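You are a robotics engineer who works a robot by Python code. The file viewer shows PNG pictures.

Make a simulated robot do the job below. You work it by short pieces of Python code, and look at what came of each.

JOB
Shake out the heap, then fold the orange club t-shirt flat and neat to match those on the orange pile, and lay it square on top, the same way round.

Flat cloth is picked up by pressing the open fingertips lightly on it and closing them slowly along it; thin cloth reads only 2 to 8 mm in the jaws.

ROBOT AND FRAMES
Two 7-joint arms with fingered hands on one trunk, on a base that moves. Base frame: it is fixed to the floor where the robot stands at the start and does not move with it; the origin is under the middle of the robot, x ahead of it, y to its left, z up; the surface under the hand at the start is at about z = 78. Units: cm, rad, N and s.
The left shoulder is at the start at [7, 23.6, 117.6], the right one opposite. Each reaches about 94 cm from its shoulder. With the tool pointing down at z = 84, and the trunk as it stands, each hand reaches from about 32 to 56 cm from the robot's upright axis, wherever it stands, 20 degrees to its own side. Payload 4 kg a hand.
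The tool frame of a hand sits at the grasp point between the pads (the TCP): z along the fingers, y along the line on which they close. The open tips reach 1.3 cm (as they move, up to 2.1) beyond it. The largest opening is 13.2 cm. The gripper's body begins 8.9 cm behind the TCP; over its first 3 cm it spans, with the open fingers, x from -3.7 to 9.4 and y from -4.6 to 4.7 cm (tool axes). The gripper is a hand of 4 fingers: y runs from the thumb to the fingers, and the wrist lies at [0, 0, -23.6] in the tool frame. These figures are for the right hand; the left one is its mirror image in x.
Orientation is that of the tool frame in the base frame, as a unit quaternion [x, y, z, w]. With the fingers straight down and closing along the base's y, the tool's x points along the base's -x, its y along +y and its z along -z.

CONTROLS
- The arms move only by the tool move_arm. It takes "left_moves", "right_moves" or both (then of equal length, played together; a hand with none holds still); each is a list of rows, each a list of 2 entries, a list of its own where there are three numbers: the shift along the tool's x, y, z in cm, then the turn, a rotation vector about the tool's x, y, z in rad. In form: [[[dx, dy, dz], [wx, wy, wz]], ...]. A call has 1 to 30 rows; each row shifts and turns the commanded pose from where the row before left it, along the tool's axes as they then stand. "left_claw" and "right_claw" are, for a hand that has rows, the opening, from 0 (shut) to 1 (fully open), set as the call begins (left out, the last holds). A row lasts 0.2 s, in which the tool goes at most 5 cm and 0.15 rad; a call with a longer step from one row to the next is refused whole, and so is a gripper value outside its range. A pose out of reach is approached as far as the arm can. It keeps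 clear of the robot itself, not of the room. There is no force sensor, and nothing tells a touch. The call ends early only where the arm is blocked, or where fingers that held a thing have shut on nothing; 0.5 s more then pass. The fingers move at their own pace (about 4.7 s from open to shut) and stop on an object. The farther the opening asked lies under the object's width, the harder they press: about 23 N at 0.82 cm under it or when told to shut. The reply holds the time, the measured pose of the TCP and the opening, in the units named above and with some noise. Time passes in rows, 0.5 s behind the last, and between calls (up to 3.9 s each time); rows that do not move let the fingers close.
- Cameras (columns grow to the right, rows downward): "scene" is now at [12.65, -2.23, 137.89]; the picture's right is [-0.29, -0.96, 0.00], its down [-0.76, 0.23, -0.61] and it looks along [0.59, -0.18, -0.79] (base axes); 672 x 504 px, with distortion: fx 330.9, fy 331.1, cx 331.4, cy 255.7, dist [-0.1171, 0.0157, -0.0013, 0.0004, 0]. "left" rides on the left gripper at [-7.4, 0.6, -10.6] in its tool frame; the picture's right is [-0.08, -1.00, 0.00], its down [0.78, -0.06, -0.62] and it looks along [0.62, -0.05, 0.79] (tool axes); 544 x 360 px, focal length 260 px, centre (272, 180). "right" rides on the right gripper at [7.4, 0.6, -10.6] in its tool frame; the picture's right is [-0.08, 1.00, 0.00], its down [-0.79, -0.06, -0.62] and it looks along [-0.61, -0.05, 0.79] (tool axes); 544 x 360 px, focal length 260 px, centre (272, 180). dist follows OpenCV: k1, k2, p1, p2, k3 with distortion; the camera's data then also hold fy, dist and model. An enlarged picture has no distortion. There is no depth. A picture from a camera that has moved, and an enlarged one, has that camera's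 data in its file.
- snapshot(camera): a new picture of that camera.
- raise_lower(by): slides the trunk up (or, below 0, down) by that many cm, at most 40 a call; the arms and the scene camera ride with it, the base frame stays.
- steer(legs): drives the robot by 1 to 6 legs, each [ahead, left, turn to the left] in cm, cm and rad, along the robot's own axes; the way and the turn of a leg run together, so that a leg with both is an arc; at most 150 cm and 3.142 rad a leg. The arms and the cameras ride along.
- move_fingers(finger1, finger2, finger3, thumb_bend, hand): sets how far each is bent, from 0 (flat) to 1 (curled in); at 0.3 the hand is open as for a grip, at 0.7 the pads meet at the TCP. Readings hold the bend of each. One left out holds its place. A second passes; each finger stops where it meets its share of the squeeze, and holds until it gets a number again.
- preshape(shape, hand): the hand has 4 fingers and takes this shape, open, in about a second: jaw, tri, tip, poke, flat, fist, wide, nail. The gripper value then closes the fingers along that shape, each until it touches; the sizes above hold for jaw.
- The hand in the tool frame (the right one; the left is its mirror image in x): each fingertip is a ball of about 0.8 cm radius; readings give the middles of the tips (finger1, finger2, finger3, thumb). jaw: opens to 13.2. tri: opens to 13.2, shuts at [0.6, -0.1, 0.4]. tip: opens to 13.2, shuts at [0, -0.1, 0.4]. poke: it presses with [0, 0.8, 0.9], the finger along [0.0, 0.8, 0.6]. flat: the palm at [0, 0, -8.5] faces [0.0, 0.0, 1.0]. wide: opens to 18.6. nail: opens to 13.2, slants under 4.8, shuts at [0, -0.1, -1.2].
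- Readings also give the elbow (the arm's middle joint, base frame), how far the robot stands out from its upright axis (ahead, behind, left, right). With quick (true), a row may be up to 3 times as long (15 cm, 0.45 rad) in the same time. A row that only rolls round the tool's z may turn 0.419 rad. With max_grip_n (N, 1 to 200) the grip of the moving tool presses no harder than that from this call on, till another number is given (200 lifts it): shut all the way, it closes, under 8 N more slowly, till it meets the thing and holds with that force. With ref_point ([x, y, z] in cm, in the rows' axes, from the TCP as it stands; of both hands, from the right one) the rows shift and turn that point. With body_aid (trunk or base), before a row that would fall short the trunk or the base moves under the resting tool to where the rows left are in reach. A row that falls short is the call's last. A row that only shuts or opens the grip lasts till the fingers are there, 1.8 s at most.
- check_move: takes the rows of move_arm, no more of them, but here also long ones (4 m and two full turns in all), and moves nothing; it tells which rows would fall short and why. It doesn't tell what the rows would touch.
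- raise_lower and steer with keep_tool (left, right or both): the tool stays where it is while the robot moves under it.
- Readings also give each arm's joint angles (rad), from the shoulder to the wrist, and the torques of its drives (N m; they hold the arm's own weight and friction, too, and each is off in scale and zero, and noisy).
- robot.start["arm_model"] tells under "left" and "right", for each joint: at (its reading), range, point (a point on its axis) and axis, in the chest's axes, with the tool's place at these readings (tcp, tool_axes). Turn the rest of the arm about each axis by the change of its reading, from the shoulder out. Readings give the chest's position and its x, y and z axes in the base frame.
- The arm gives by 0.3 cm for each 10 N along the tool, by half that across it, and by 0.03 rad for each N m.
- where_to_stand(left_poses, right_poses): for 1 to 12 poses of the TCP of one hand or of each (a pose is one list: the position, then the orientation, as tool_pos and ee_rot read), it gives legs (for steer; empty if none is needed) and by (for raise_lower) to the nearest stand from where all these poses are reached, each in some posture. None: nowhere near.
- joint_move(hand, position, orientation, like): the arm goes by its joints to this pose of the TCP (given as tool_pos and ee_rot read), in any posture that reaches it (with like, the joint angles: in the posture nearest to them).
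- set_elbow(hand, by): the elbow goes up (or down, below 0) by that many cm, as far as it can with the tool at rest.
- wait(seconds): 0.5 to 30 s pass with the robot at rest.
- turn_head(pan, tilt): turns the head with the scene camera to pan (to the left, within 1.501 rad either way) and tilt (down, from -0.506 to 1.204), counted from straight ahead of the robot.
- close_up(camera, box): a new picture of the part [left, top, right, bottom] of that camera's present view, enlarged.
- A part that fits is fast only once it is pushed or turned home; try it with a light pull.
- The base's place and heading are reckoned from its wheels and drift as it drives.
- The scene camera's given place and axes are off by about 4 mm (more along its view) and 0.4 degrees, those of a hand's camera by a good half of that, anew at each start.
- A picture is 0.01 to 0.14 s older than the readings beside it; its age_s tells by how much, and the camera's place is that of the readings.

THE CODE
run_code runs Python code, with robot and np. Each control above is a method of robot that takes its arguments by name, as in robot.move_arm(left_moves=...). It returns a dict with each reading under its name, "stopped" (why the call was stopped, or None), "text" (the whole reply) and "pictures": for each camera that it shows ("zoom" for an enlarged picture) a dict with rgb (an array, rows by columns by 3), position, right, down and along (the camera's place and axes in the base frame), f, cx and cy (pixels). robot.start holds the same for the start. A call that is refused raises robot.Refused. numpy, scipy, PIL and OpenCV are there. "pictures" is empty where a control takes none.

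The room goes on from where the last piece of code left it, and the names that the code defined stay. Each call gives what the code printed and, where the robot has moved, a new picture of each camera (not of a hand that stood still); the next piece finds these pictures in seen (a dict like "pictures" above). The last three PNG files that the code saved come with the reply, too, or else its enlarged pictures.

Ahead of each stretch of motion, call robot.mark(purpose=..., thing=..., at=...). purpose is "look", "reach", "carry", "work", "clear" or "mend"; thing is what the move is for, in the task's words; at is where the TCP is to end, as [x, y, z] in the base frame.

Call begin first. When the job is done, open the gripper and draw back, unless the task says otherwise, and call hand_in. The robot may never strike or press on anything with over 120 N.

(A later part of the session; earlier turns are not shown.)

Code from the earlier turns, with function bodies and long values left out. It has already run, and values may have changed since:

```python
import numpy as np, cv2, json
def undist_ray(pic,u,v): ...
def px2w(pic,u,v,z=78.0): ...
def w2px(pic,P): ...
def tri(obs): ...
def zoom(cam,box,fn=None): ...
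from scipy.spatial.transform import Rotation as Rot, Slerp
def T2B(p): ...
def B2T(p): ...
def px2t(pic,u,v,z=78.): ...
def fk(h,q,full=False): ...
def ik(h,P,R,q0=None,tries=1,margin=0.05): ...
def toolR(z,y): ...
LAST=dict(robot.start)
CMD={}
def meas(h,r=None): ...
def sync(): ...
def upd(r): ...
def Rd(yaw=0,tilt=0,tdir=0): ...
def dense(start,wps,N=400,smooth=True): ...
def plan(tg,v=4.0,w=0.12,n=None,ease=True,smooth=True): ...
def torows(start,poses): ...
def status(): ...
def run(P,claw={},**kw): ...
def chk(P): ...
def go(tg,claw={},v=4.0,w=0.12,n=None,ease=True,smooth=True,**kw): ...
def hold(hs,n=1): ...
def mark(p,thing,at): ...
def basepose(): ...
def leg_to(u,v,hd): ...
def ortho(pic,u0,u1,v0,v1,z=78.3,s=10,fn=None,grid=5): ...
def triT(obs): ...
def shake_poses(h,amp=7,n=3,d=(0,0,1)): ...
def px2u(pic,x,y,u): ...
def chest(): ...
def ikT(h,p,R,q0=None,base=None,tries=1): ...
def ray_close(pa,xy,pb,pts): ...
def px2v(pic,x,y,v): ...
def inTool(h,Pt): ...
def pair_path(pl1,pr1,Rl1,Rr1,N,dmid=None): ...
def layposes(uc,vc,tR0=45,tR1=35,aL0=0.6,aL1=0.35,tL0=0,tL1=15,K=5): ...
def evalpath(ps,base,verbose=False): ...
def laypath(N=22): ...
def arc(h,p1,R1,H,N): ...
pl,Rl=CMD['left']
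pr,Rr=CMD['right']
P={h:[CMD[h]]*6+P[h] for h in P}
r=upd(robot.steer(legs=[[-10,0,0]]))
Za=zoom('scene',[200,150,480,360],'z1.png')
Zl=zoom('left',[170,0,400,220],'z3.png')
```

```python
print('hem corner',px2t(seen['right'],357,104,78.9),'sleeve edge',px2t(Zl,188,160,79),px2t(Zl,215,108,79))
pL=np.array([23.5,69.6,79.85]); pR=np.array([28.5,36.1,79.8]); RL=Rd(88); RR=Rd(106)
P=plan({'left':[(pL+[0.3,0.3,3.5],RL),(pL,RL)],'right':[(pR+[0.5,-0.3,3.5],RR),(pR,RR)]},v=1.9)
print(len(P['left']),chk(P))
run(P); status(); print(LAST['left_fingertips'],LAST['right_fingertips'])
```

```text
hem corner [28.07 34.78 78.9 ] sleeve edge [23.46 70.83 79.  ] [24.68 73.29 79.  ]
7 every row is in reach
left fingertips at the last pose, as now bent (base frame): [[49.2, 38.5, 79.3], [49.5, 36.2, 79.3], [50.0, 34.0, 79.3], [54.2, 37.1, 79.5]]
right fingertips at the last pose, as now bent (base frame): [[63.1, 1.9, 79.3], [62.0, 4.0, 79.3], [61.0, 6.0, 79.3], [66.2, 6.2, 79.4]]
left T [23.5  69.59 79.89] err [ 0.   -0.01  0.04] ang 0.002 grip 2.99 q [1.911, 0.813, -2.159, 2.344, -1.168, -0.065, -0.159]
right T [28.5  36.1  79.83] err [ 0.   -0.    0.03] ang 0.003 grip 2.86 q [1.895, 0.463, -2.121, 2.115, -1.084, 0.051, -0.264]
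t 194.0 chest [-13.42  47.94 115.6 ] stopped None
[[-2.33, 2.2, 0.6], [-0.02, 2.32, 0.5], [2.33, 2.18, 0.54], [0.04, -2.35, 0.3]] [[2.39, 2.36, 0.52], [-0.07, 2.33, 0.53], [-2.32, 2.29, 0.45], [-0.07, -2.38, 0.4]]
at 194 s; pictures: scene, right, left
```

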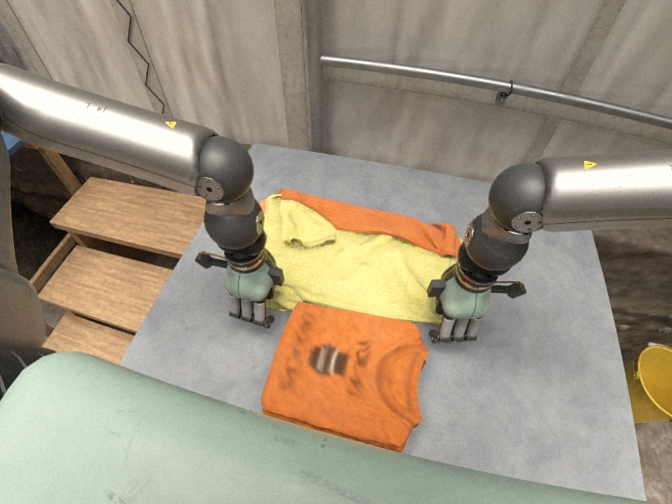

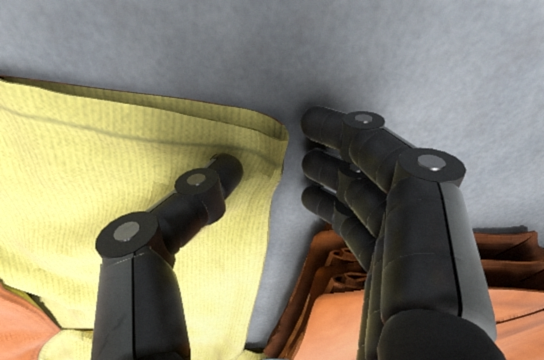

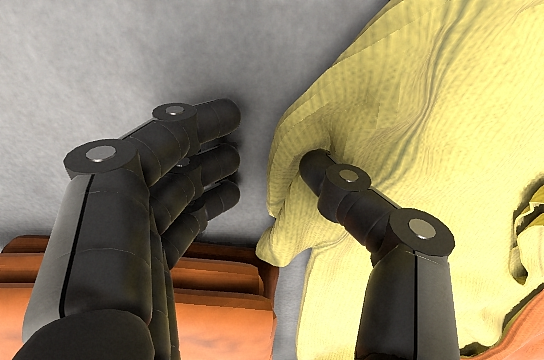

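```python
pl,Rl=CMD['left']; pr,Rr=CMD['right']
run({'left':[(pl+[0,0,-0.1],Rl)]*9,'right':[(pr+[0,0,-0.12],Rr)]*9},claw={'left':0.0,'right':0.0}); status(); print(LAST['left_fingertips'],LAST['right_fingertips'])
mark('work','near side of the orange t-shirt',[48,72.6,82.2])
go({'left':[(pl+[1.3,0.8,5.5],Rd(92))],'right':[(pr+[0.7,0,1.8],Rd(102))]},v=1.6); print(LAST['left_fingertips'],LAST['right_fingertips'])
Za=zoom('scene',[200,150,480,360],'z1.png')
```

```text
left T [23.55 69.58 79.94] err [ 0.05 -0.02  0.19] ang 0.002 grip 0.0 q [1.913, 0.815, -2.157, 2.344, -1.168, -0.061, -0.159]
right T [28.49 36.13 79.72] err [-0.01  0.03  0.04] ang 0.004 grip 0.0 q [1.894, 0.463, -2.121, 2.115, -1.084, 0.049, -0.264]
t 196.3 chest [-13.41  47.93 115.6 ] stopped None
[[-2.32, -1.1, -0.09], [-0.01, 1.0, 0.68], [2.3, -0.81, -0.08], [-0.01, -0.57, 0.23]] [[2.31, -1.26, -0.13], [0.0, 1.53, 0.88], [-2.29, -0.55, -0.09], [-0.01, 0.02, 0.14]]
[[-2.34, -1.08, -0.01], [0.07, 1.24, 0.75], [2.24, -0.88, 0.02], [-0.04, -0.31, 0.08]] [[2.31, -1.26, -0.13], [0.0, 1.53, 0.88], [-2.34, -0.69, 0.04], [-0.05, 0.07, 0.12]]
at 199 s; pictures: scene, right, left, z1.png
```

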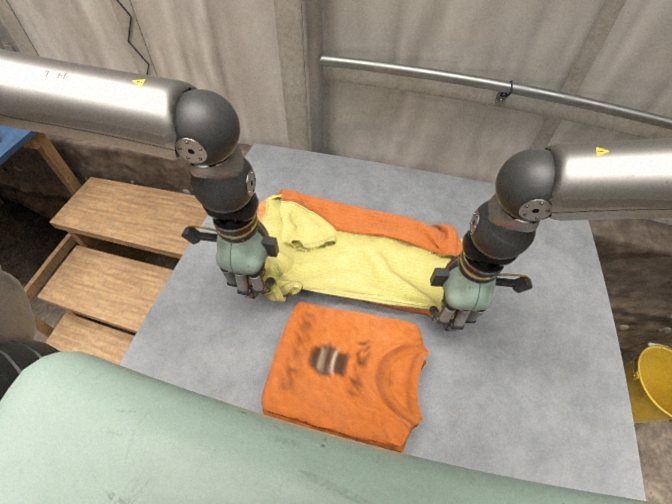

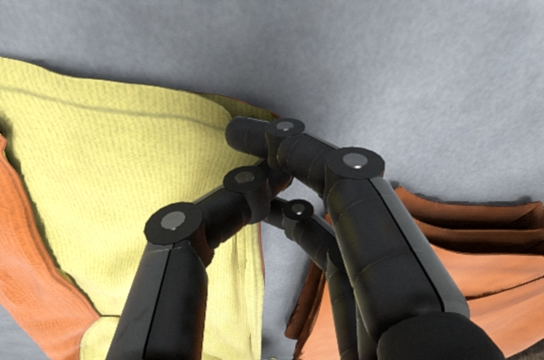

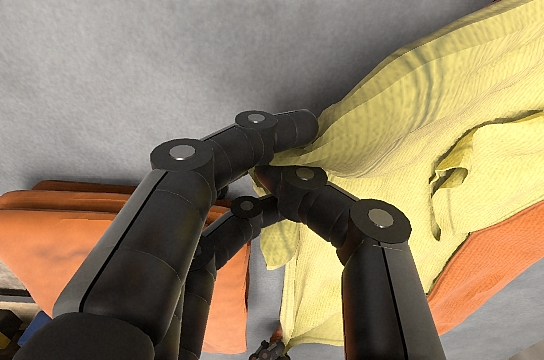

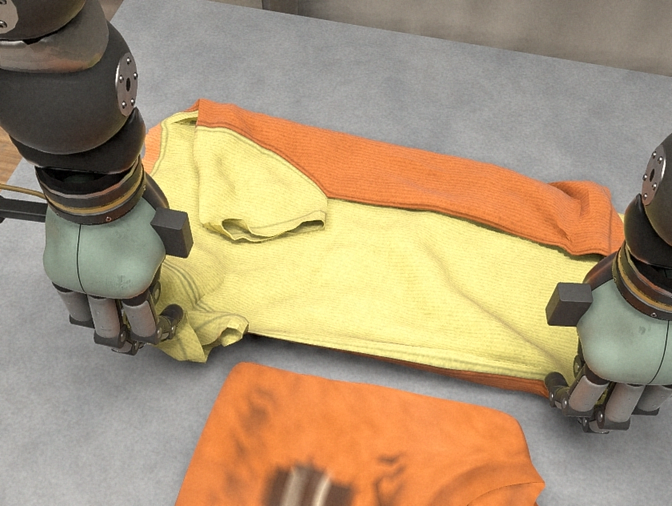

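```python
def arc2(h,p1,R1,H,N,s0):
    # continue a half-ellipse that has already begun (fraction s0 done)
    p0,R0=CMD[h]; p1=np.array(p1,float); sl=Slerp([0,1],Rot.from_matrix([R0,R1]))
    sp=np.ones(N); sp[0]=sp[-1]=0.5; S=np.cumsum(sp)/sp.sum(); S[-1]=1
    kk=lambda s:0.75*(1-np.cos(np.pi*s))/2+0.25*s
    out=[]
    for t in S:
        s=s0+(1-s0)*t; k=(kk(s)-kk(s0))/(1-kk(s0))
        p=p0+(p1-p0)*k; zb=p0[2]-H*np.sin(np.pi*s0); p[2]=zb+(p1[2]-zb)*k+H*np.sin(np.pi*s)
        out.append((p,sl(t).as_matrix()))
    return out
P={'left':arc2('left',[47.6,72.8,82.3],Rd(145),8.3,16,0.17),'right':arc2('right',[39.2,36.1,81.2],Rd(92),3.0,16,0.17)}
print(np.array([p for p,R in P['left']])[::3],np.array([p for p,R in P['right']])[::3])
print(chk(P))
run(P); status()
Za=zoom('scene',[200,150,480,360],'z1.png')
ortho(Za,15,75,25,92,z=79.4,fn='z2.png')
```

```text
[[25.42 70.47 85.99]
 [30.23 70.97 88.95]
 [36.07 71.59 89.97]
 [41.69 72.18 88.78]
 [45.85 72.62 85.7 ]
 [47.6  72.8  82.3 ]] [[29.47 36.1  81.85]
 [31.58 36.1  83.07]
 [34.14 36.1  83.62]
 [36.61 36.1  83.36]
 [38.43 36.1  82.38]
 [39.2  36.1  81.2 ]]
every row is in reach
left fingertips at the last pose, as now bent (base frame): [[72.9, 46.9, 82.3], [74.1, 43.9, 81.4], [77.0, 45.0, 82.3], [74.6, 45.2, 82.2]]
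right fingertips at the last pose, as now bent (base frame): [[76.2, 5.5, 81.3], [73.0, 7.0, 80.3], [74.6, 9.8, 81.1], [74.4, 7.4, 81.1]]
left T [47.59 72.74 82.33] err [-0.01 -0.06  0.03] ang 0.005 grip 0.0 q [1.826, 0.546, -2.091, 1.398, -1.222, 0.274, 0.234]
right T [39.26 36.15 81.27] err [0.06 0.05 0.07] ang 0.004 grip 0.0 q [1.89, 0.384, -2.128, 1.735, -1.1, 0.22, -0.281]
t 202.2 chest [-13.28  47.94 115.64] stopped None
at 202 s; pictures: scene, right, left, z1.png, z2.png
```

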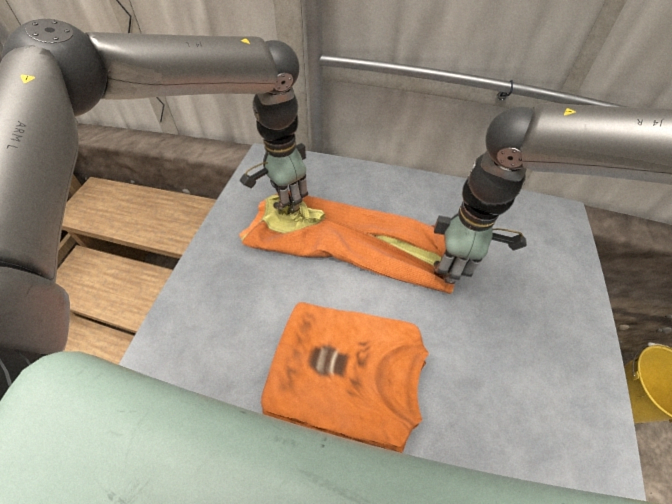

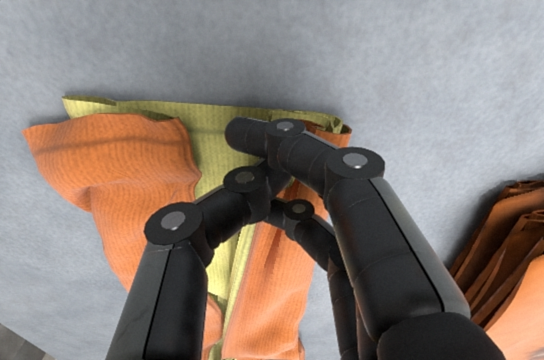

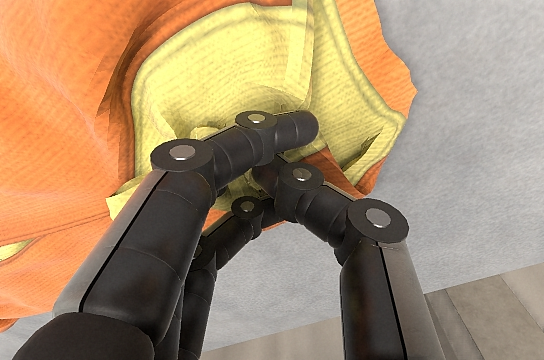

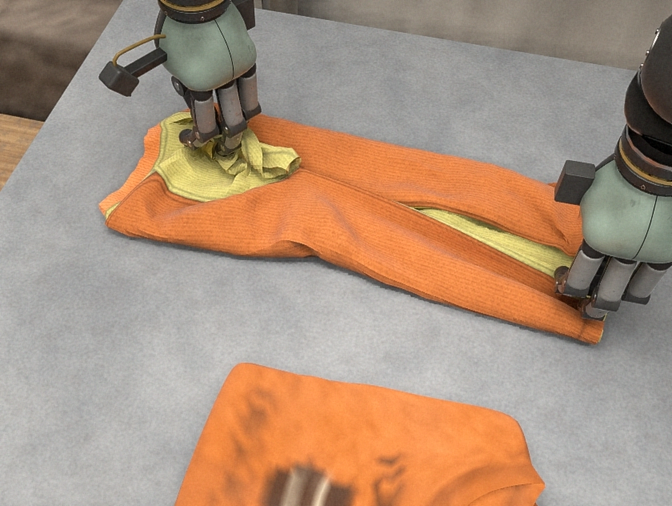

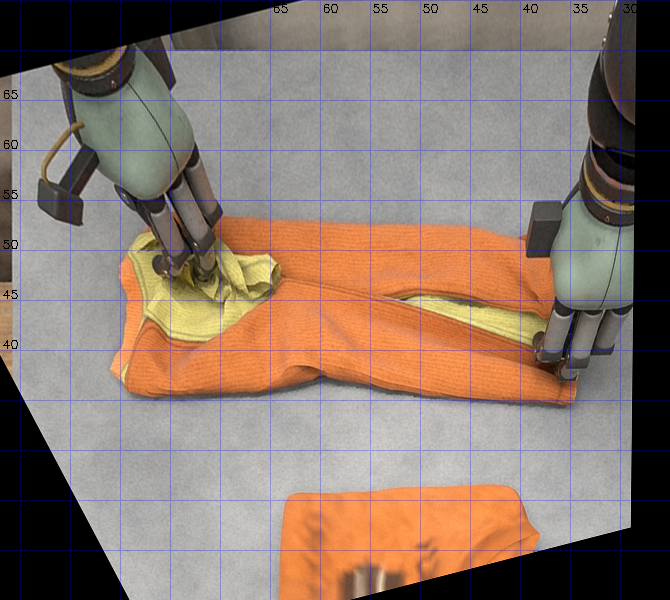

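```python
Zs=zoom('scene',[240,180,345,260],'z3.png')
P=plan({'left':[([46,72,84.6],Rd(125)),([45.3,71.3,82.4],Rd(112))]},v=1.3,w=0.1)
print(len(P['left']),chk(P)); run(P); status()
Za=zoom('scene',[200,150,480,360],'z1.png')
ortho(Za,15,75,25,92,z=79.4,fn='z2.png')
```

```text
8 every row is in reach
left fingertips at the last pose, as now bent (base frame): [[72.3, 45.6, 82.4], [71.5, 42.3, 81.5], [74.8, 41.8, 82.4], [72.7, 43.1, 82.4]]
left T [45.26 71.29 82.43] err [-0.04 -0.01  0.03] ang 0.002 grip 0.0 q [1.888, 0.55, -2.162, 1.531, -1.159, 0.283, -0.23]
right T [39.25 36.13 81.26] err [0.05 0.03 0.06] ang 0.003 grip 0.0 q [1.89, 0.384, -2.128, 1.737, -1.1, 0.22, -0.283]
t 204.2 chest [-13.29  47.93 115.63] stopped None
at 204 s; pictures: scene, left, z3.png, z1.png, z2.png
```

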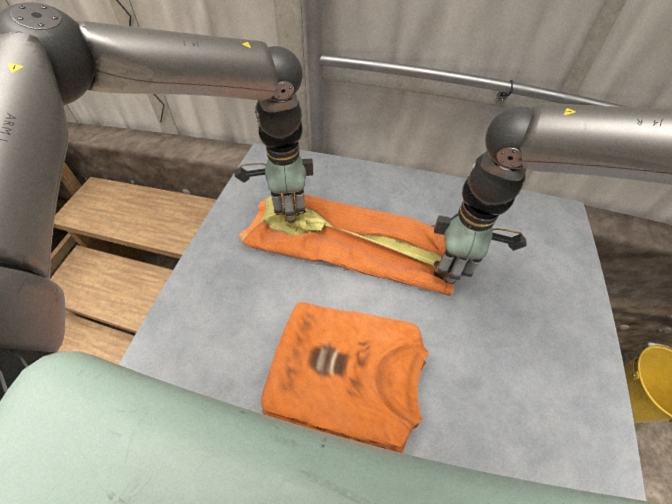

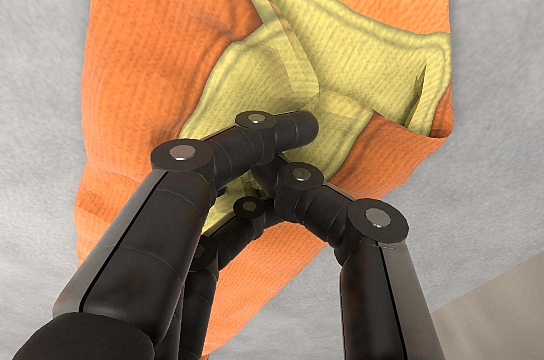

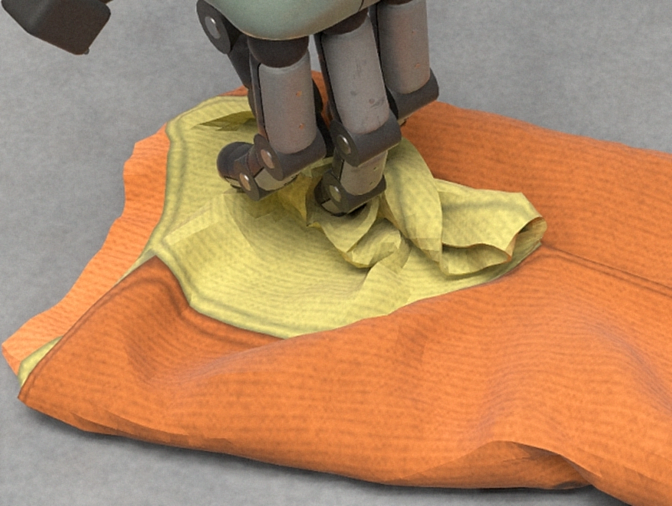

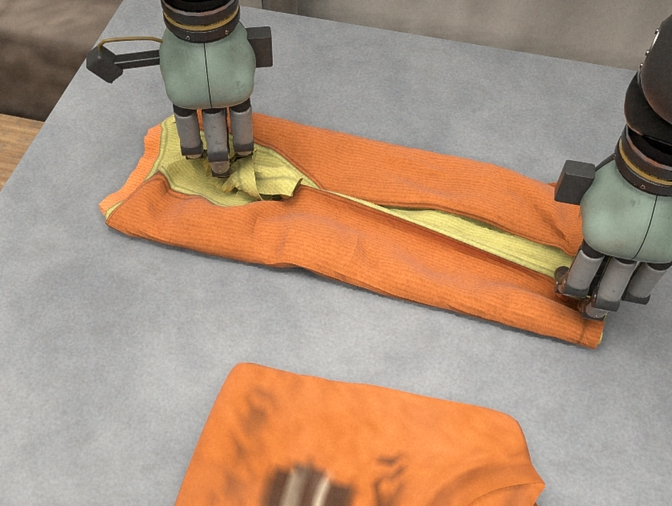

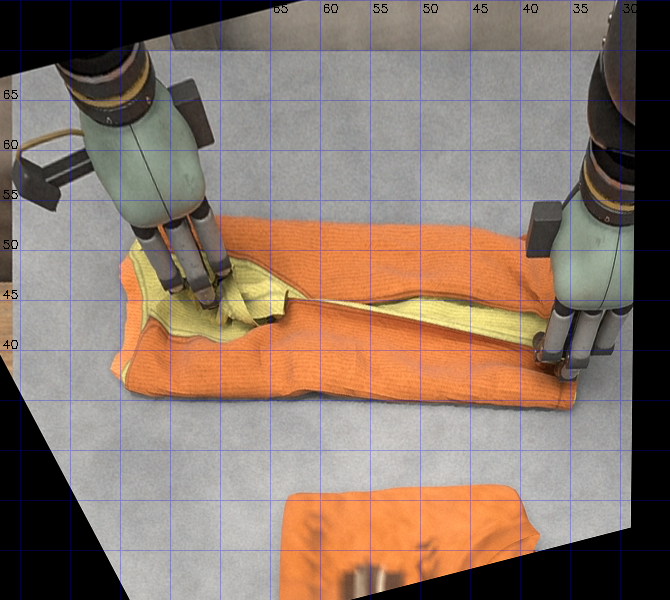

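```python
pl,Rl=CMD['left']; pr,Rr=CMD['right']
go({'right':[(pr+[1.0,0,-0.2],Rr)]},n=2,ease=False)
pr,Rr=CMD['right']
mark('clear','near side of the orange t-shirt',[41,35,89])
P={'left':[(pl+[0,0,z],Rl) for z in (0,0,0,0.1,0.3,0.6,1.0,1.6,2.5,4,6,7.5,8)],
   'right':[(pr+[0,0,z],Rr) for z in (0,0,0,0.1,0.3,0.6,1.0,1.6,2.5,4,6,7.5,8)]}
run(P,claw={'left':0.33,'right':0.38}); status()
Za=zoom('scene',[200,150,480,360],'z1.png')
ortho(Za,15,75,25,92,z=79.4,fn='z2.png')
Zs=zoom('scene',[235,180,345,270],'z3.png')
```

```text
left T [45.28 71.23 90.43] err [-0.02 -0.07  0.03] ang 0.000 grip 4.39 q [2.039, 0.552, -2.14, 1.546, -1.267, 0.398, -0.244]
right T [40.23 36.07 89.03] err [ 0.03 -0.03  0.03] ang 0.003 grip 4.96 q [2.033, 0.394, -2.082, 1.73, -1.187, 0.367, -0.304]
t 209.1 chest [-13.31  47.92 115.47] stopped None
at 209 s; pictures: scene, right, left, z1.png, z2.png, z3.png
```

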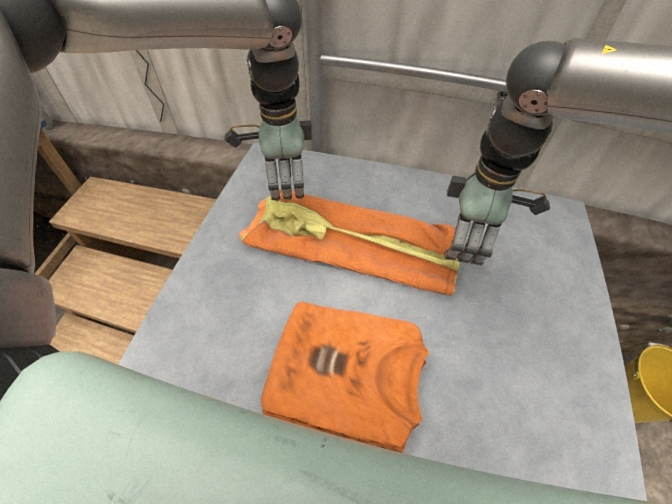

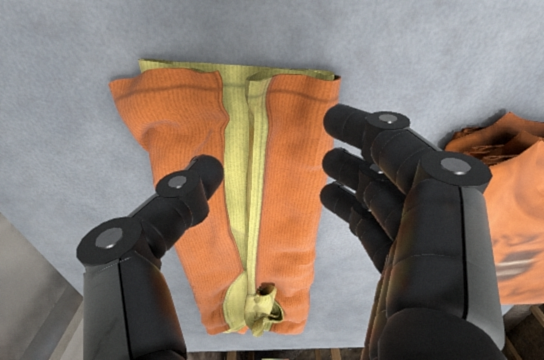

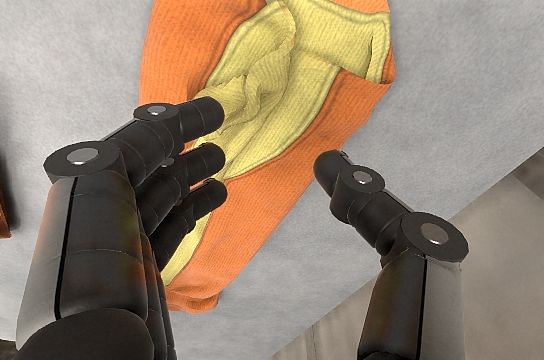

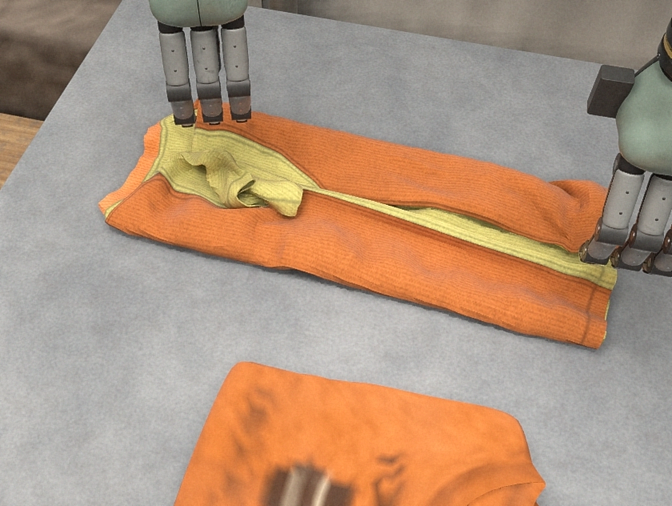

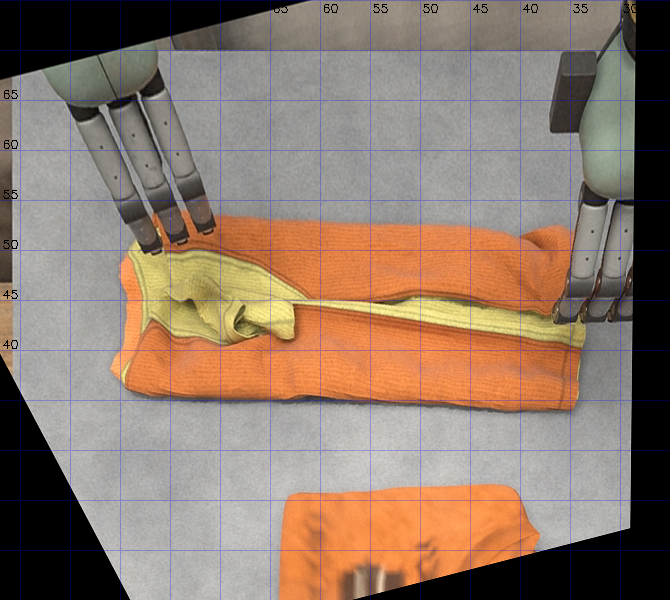

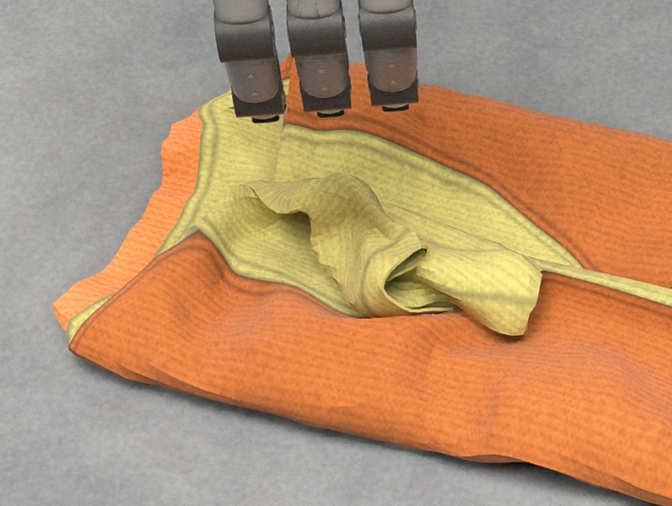

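```python
Zr=zoom('right',[215,265,305,345],'z1.png')
Zl=zoom('left',[170,0,340,190],'z2.png')
Zs=zoom('scene',[258,195,332,250],'z3.png')
```

```text
at 209 s; pictures: z1.png, z2.png, z3.png
```

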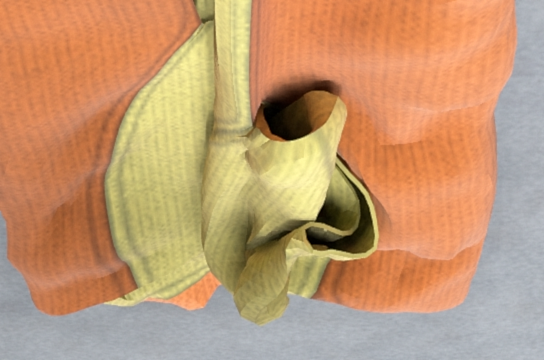

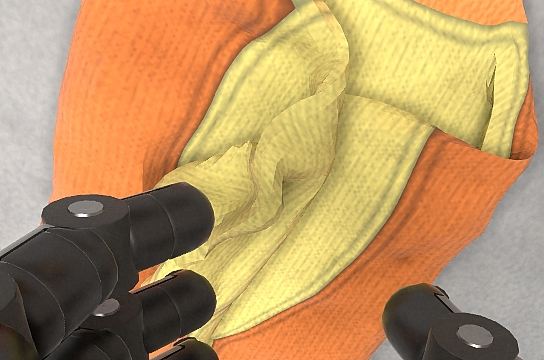

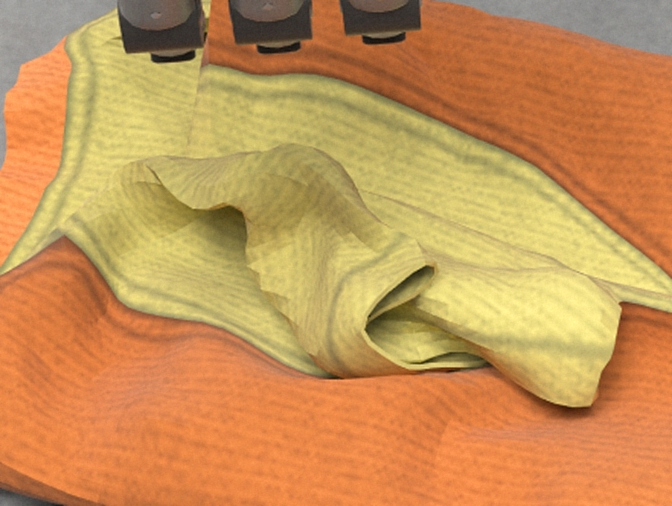

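```python
print('top corner',triT([(Zs,434,272),(Zr,303,228)]))
print('hem U',triT([(Zs,366,328),(Zr,376,250)]),triT([(Zs,410,367),(Zr,370,195)]))
print('ridge peak',triT([(Zs,300,146),(Zr,262,322)]),triT([(Zs,300,148),(Zl,283,150)]))
print('roll',triT([(Zs,590,405),(Zr,343,105)]),triT([(Zs,620,300),(Zr,255,125)]))
print('sh seam',triT([(Zs,66,237),(Zl,297,2)]))
print('far sh corner',triT([(Zs,206,66),(Zl,433,126)]))
sB=seen['scene']; rB=seen['right']; lB=seen['left']
```

```text
top corner (array([42.24, 66.67, 82.17]), array([0.11, 0.11]))
hem U (array([39.95, 67.59, 82.49]), array([0.1, 0.1])) (array([40.08, 66.67, 81.18]), array([0.1, 0.1]))
ridge peak (array([43.88, 70.39, 83.57]), array([0.05, 0.05])) (array([44.45, 71.57, 81.99]), array([0.91, 0.91]))
roll (array([40.75, 62.51, 80.36]), array([0.18, 0.18])) (array([43.47, 62.48, 81.  ]), array([0.12, 0.12]))
sh seam (array([42.41, 76.44, 80.25]), array([0.13, 0.13]))
far sh corner (array([49.17, 75.2 , 79.86]), array([0.08, 0.08]))
at 209 s; pictures: none, as the robot has not moved
```

```python
pg=np.array([41.2,67.5,82.55]); Rg=Rd(86)
mark('mend','curled sleeve of the orange t-shirt',pg)
P=plan({'left':[(pg+[0.3,0.3,3.5],Rg),(pg,Rg)]},v=1.8)
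print(chk(P)); run(P,claw={'left':0.28}); status()
Zl=zoom('left',[150,20,400,260],'z2.png')
Zr=zoom('right',[205,245,315,345],'z1.png')
```

```text
every row is in reach
left fingertips at the last pose, as now bent (base frame): [[66.2, 40.3, 82.1], [66.5, 38.0, 82.1], [67.0, 35.8, 82.1], [72.7, 39.0, 82.3]]
left T [41.18 67.43 82.57] err [-0.02 -0.07  0.02] ang 0.003 grip 3.77 q [1.941, 0.532, -2.183, 1.717, -1.112, 0.25, -0.497]
right T [40.21 36.05 89.  ] err [ 0.01 -0.05  0.  ] ang 0.003 grip 4.96 q [2.03, 0.393, -2.082, 1.73, -1.185, 0.363, -0.304]
t 211.2 chest [-13.3   47.91 115.62] stopped None
at 211 s; pictures: scene, left, z2.png, z1.png
```

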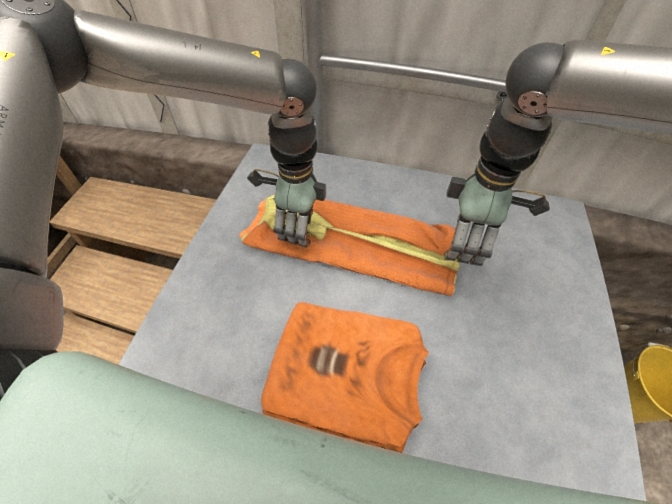

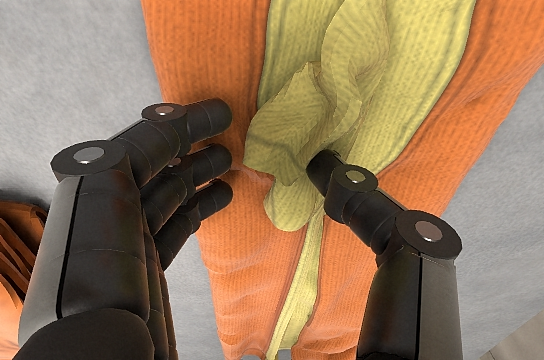

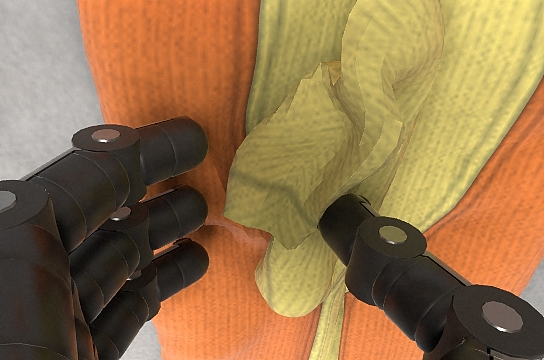

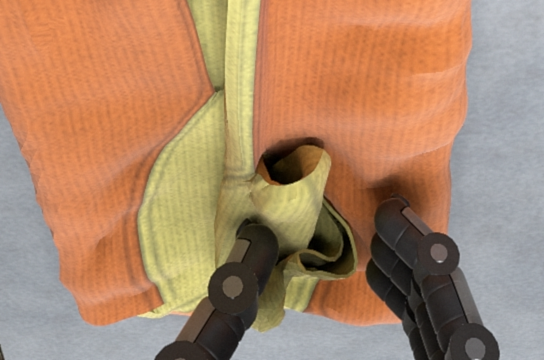

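```python
p,R=CMD['left']
run({'left':[(p+[0,0.25,0],R)]+[(p+[0,0.5,0],R)]*8},claw={'left':0.0}); print(LAST['left_fingertips'])
mark('mend','curled sleeve of the orange t-shirt',[50,69.5,82.2])
P=plan({'left':[([43.5,68.3,85.3],Rd(100)),([47.5,69,85],Rd(122)),([50.0,69.5,82.6],Rd(135))]},v=1.5,w=0.1)
print(len(P['left']),chk(P)); run(P); status(); print(LAST['left_fingertips'])
Za=zoom('scene',[200,150,480,360],'z1.png')
Zr=zoom('right',[185,235,325,355],'z2.png')
Zs=zoom('scene',[235,170,345,260],'z3.png')
```

```text
[[-2.3, 0.41, 0.52], [-0.01, 0.91, 0.72], [2.29, 0.35, 0.46], [-0.09, -0.96, 0.49]]
11 every row is in reach
left fingertips at the last pose, as now bent (base frame): [[75.6, 43.5, 82.2], [77.1, 41.6, 81.9], [79.6, 41.1, 82.1], [78.1, 43.1, 82.1]]
left T [49.94 69.46 82.59] err [-0.06 -0.04 -0.01] ang 0.003 grip 0.0 q [1.81, 0.426, -2.094, 1.265, -1.222, 0.326, 0.054]
right T [40.22 36.05 89.02] err [ 0.02 -0.05  0.02] ang 0.003 grip 4.96 q [2.03, 0.394, -2.082, 1.73, -1.185, 0.363, -0.304]
t 216.8 chest [-13.28  47.9  115.62] stopped None
[[-2.28, -0.78, 0.05], [-0.01, 1.54, 0.93], [2.34, -0.86, -0.07], [-0.02, -0.02, 0.2]]
at 217 s; pictures: scene, left, z1.png, z2.png, z3.png
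```

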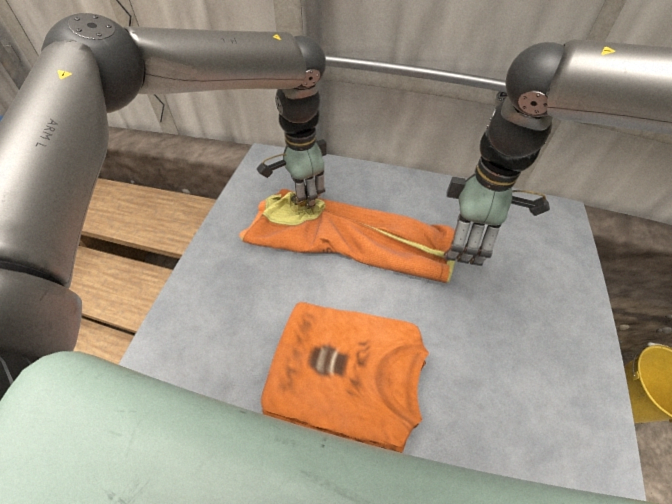

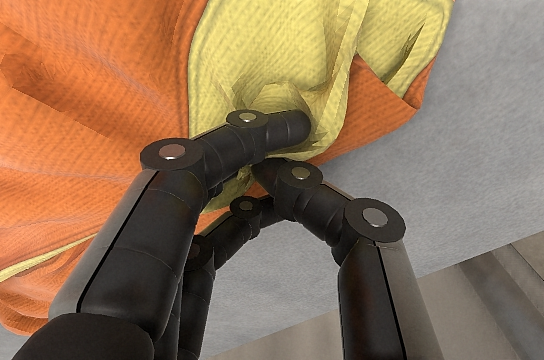

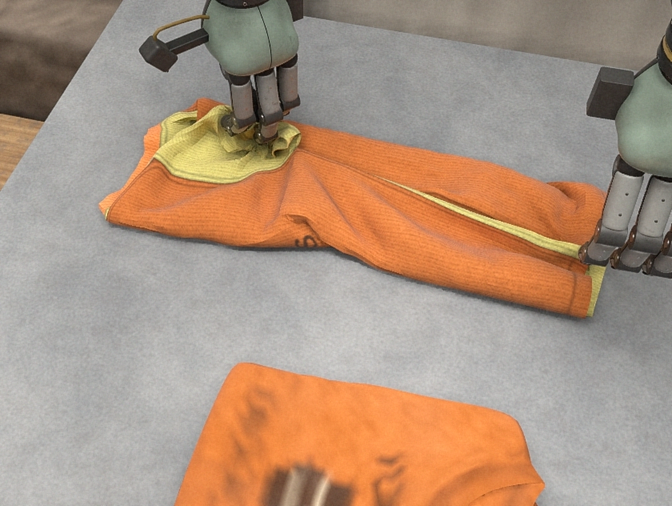

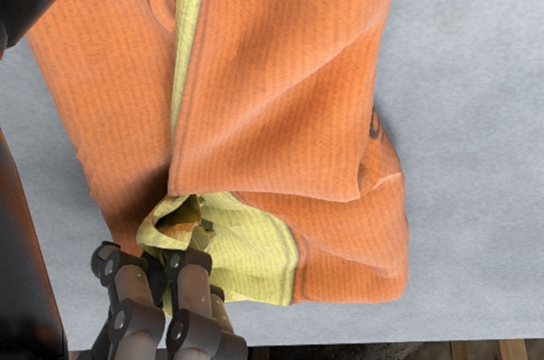

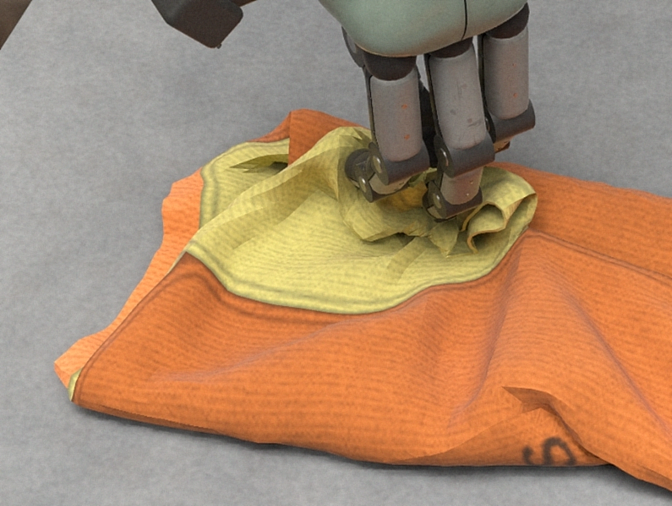

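```python
Zr=zoom('right',[210,285,270,345],'z2.png')
Zs=zoom('scene',[275,180,335,230],'z3.png')
Zl=zoom('left',[170,30,370,230],'z1.png')
```

```text
at 217 s; pictures: z2.png, z3.png, z1.png
```

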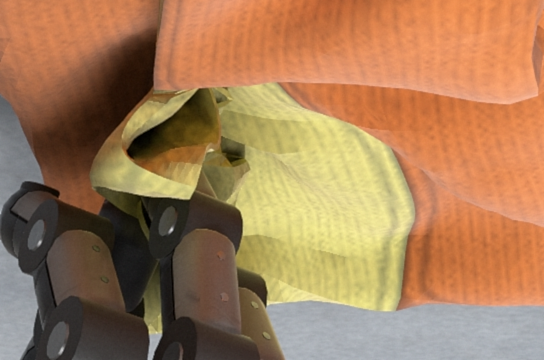

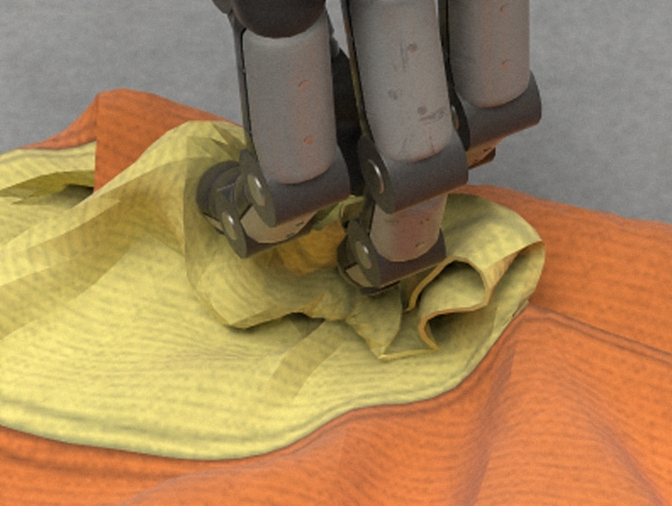

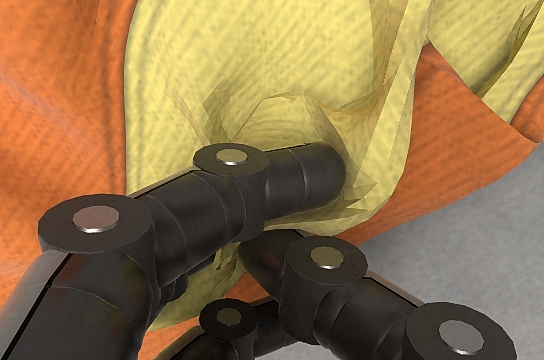

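```python
Za=zoom('scene',[200,150,480,360])
ortho(Za,25,62,25,88,z=79.6,s=12,fn='z2.png')
Zr=zoom('right',[90,30,360,230],'z1.png')
Zs=zoom('scene',[385,205,475,295],'z3.png')
```

```text
at 217 s; pictures: z2.png, z1.png, z3.png
```

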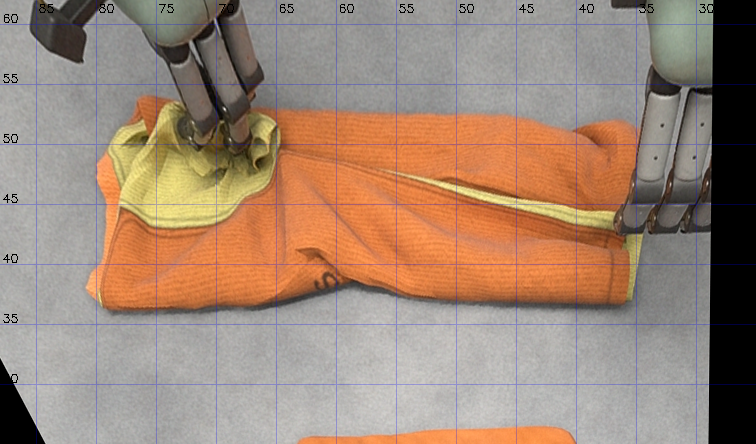

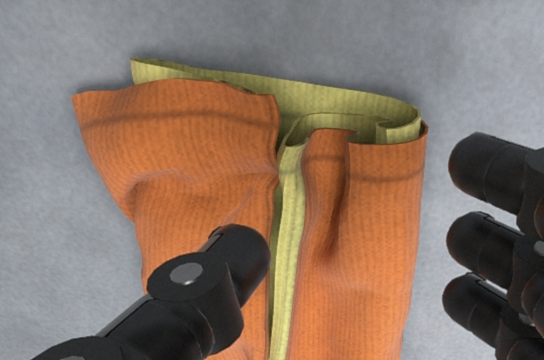

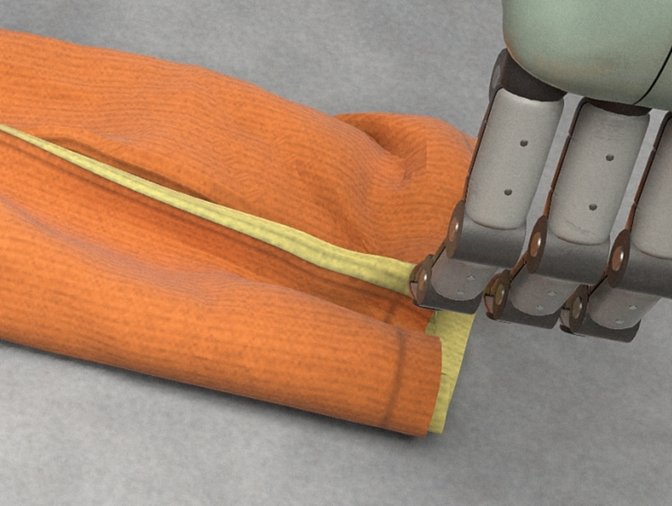

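```python
mark('mend','near side fold of the orange t-shirt',[44,67,82.8])
P=plan({'left':[([46,68.3,86],Rd(118)),([41.5,67,87],Rd(100)),([43.3,67,83],Rd(100))]},v=1.6,w=0.1)
print(len(P['left']),chk(P)); run(P); status(); print(LAST['left_fingertips'])
Za=zoom('scene',[200,150,480,360])
ortho(Za,25,62,25,88,z=79.6,s=12,fn='z2.png')
Zr=zoom('right',[185,235,325,355],'z1.png')
Zs=zoom('scene',[235,170,345,260],'z3.png')
```

```text
12 every row is in reach
left fingertips at the last pose, as now bent (base frame): [[71.5, 40.8, 83.0], [70.3, 37.8, 82.1], [73.4, 36.6, 83.0], [71.6, 38.4, 82.9]]
left T [43.27 66.93 82.99] err [-0.03 -0.07 -0.01] ang 0.005 grip 0.0 q [1.908, 0.497, -2.142, 1.614, -1.155, 0.276, -0.309]
right T [40.22 36.06 89.01] err [ 0.02 -0.04  0.01] ang 0.003 grip 4.96 q [2.032, 0.393, -2.082, 1.73, -1.185, 0.363, -0.304]
t 220.2 chest [-13.28  47.9  115.58] stopped None
[[-2.28, -0.78, 0.05], [-0.01, 1.54, 0.93], [2.34, -0.86, -0.07], [-0.02, -0.02, 0.2]]
at 220 s; pictures: scene, left, z2.png, z1.png, z3.png
```

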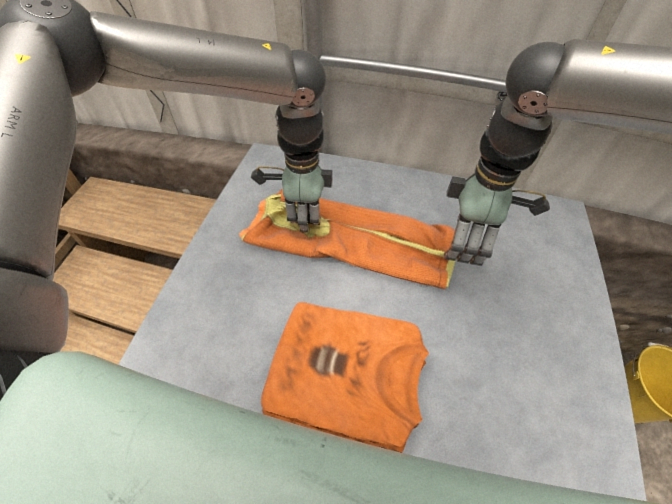

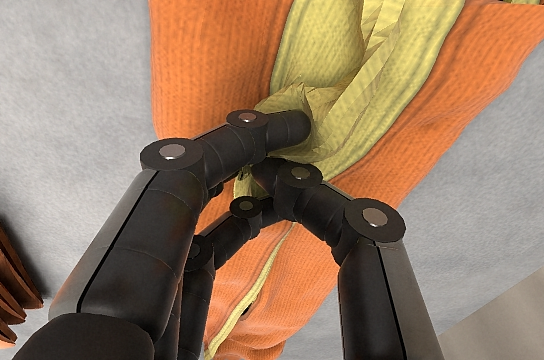

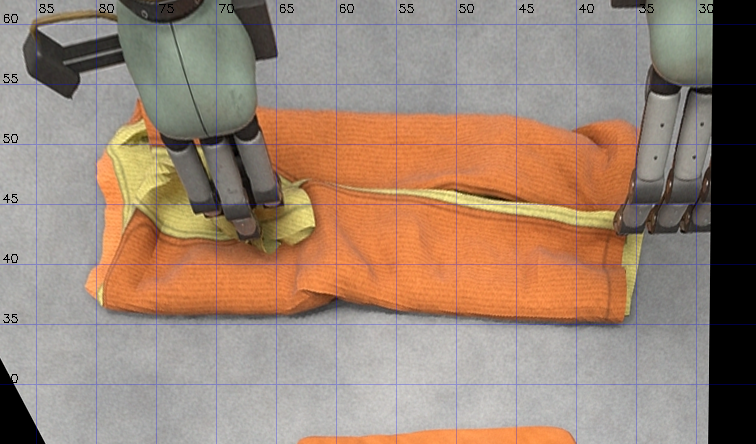

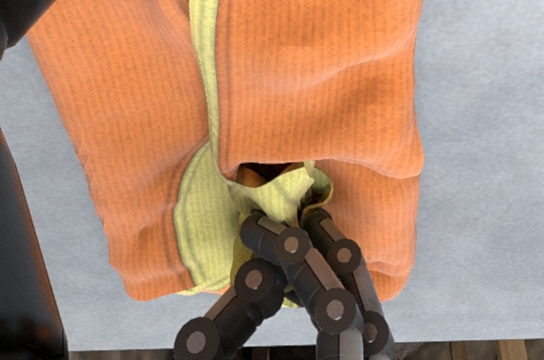

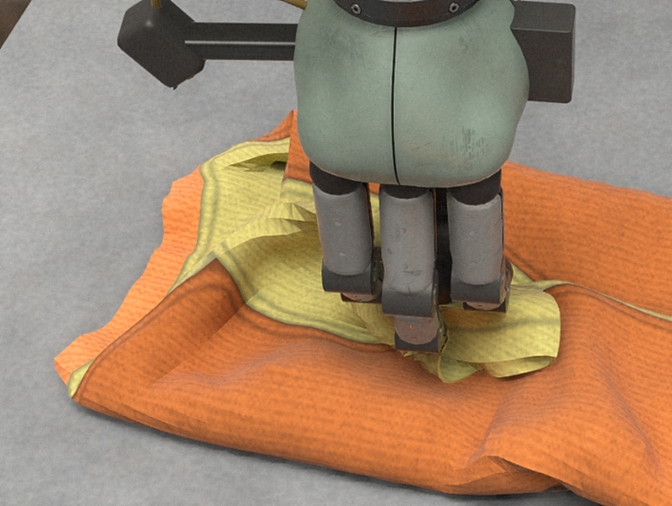

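```python
Rp=Rd(10,30,90); pp=np.array([40.3,57.5,85])
print(ikT('right',[40.3,57.5,80.7],Rp))
P=plan({'left':[([40.5,66.8,86.3],Rd(97)),([39,66.6,85.5],Rd(92)),([40.3,66.6,83.2],Rd(92))],'right':[([40.3,43,89],Rd(60,10,90)),([40.3,51,87.5],Rd(30,22,90)),(pp,Rp)]},v=2.5,w=0.13)
print(len(P['left']),chk(P))
mark('mend','near side fold of the orange t-shirt',[40.3,57.5,80.7])
run(P,claw={'right':0.04}); status(); print(LAST['right_fingertips'])
Za=zoom('scene',[200,150,480,360])
ortho(Za,25,62,25,88,z=79.6,s=12,fn='z2.png')
```

```text
(np.float64(0.0003603860440171549), array([ 1.45,  0.31, -1.63,  1.52, -0.98,  0.08,  1.02]))
14 every row is in reach
left fingertips at the last pose, as now bent (base frame): [[69.0, 39.8, 83.2], [67.4, 37.0, 82.3], [70.3, 35.4, 83.2], [68.8, 37.4, 83.1]]
right fingertips at the last pose, as now bent (base frame): [[67.5, 30.6, 86.0], [69.6, 31.4, 86.2], [71.8, 32.3, 86.3], [72.1, 26.0, 83.0]]
left T [40.26 66.57 83.23] err [-0.04 -0.03  0.03] ang 0.004 grip 0.0 q [1.927, 0.545, -2.124, 1.749, -1.161, 0.234, -0.367]
right T [40.3  57.57 85.06] err [0.   0.07 0.06] ang 0.003 grip 0.48 q [1.58, 0.318, -1.677, 1.58, -0.963, 0.155, 1.133]
t 223.4 chest [-13.28  47.94 115.57] stopped None
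[[2.3, 0.97, 0.57], [-0.02, 1.02, 0.51], [-2.27, 1.09, 0.54], [0.0, -1.15, 0.34]]
at 224 s; pictures: scene, right, left, z2.png
```

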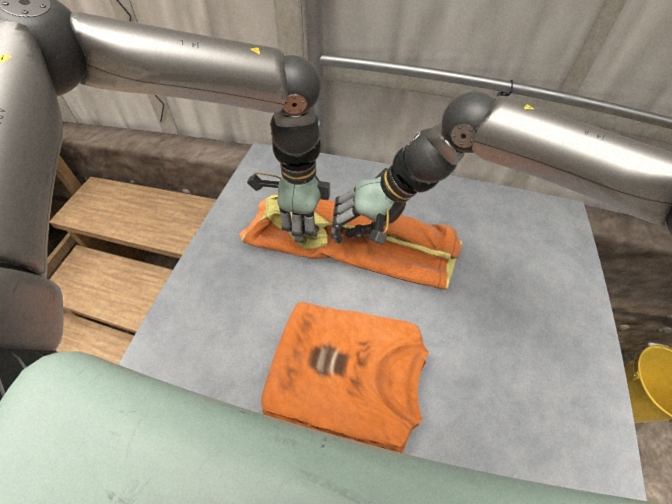

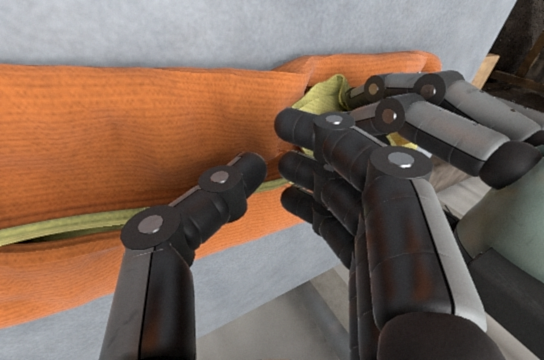

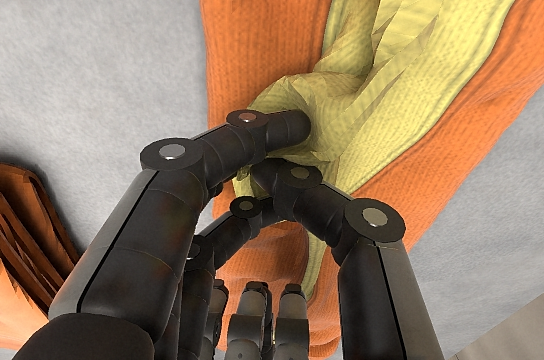

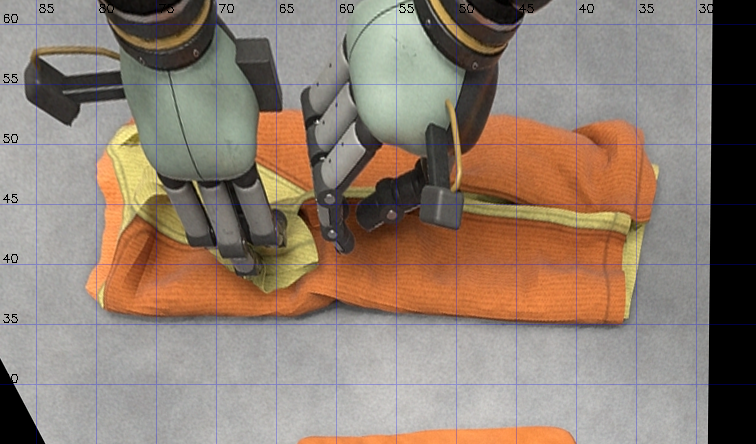

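```python
go({'right':[([43,58.2,82.5],Rp),([43,58.2,80.55],Rp)]},v=1.5); status()
mark('mend','curled sleeve of the orange t-shirt',[49,68.5,82.6])
P=plan({'left':[([44,67.3,85],Rd(100)),([47.5,68.2,84.2],Rd(112)),([49.5,68.8,83],Rd(120))]},v=1.3,w=0.1)
print(len(P['left']),chk(P)); run(P); status(); print(LAST['left_fingertips'])
Zs=zoom('scene',[245,170,355,260],'z3.png')
Zr=zoom('right',[230,30,480,250],'z1.png')
```

```text
left T [40.25 66.56 83.24] err [-0.05 -0.04  0.04] ang 0.003 grip 0.0 q [1.939, 0.538, -2.149, 1.752, -1.14, 0.241, -0.36]
right T [42.98 58.12 80.56] err [-0.02 -0.08  0.01] ang 0.004 grip 0.48 q [1.527, 0.248, -1.747, 1.412, -0.894, 0.183, 1.033]
t 225.2 chest [-13.29  47.97 115.69] stopped None
10 every row is in reach
left fingertips at the last pose, as now bent (base frame): [[76.3, 43.8, 83.0], [76.2, 40.5, 82.1], [79.5, 40.4, 83.0], [77.3, 41.5, 82.9]]
left T [49.49 68.7  83.05] err [-0.01 -0.1   0.05] ang 0.005 grip 0.0 q [1.838, 0.412, -2.128, 1.297, -1.199, 0.353, -0.171]
right T [43.   58.15 80.55] err [-0.   -0.05  0.  ] ang 0.004 grip 0.48 q [1.527, 0.248, -1.747, 1.414, -0.894, 0.182, 1.035]
t 228.2 chest [-13.26  47.96 115.69] stopped None
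[[-2.28, -0.78, 0.05], [-0.01, 1.54, 0.93], [2.34, -0.86, -0.07], [-0.02, -0.02, 0.2]]
at 228 s; pictures: scene, right, left, z3.png, z1.png
```

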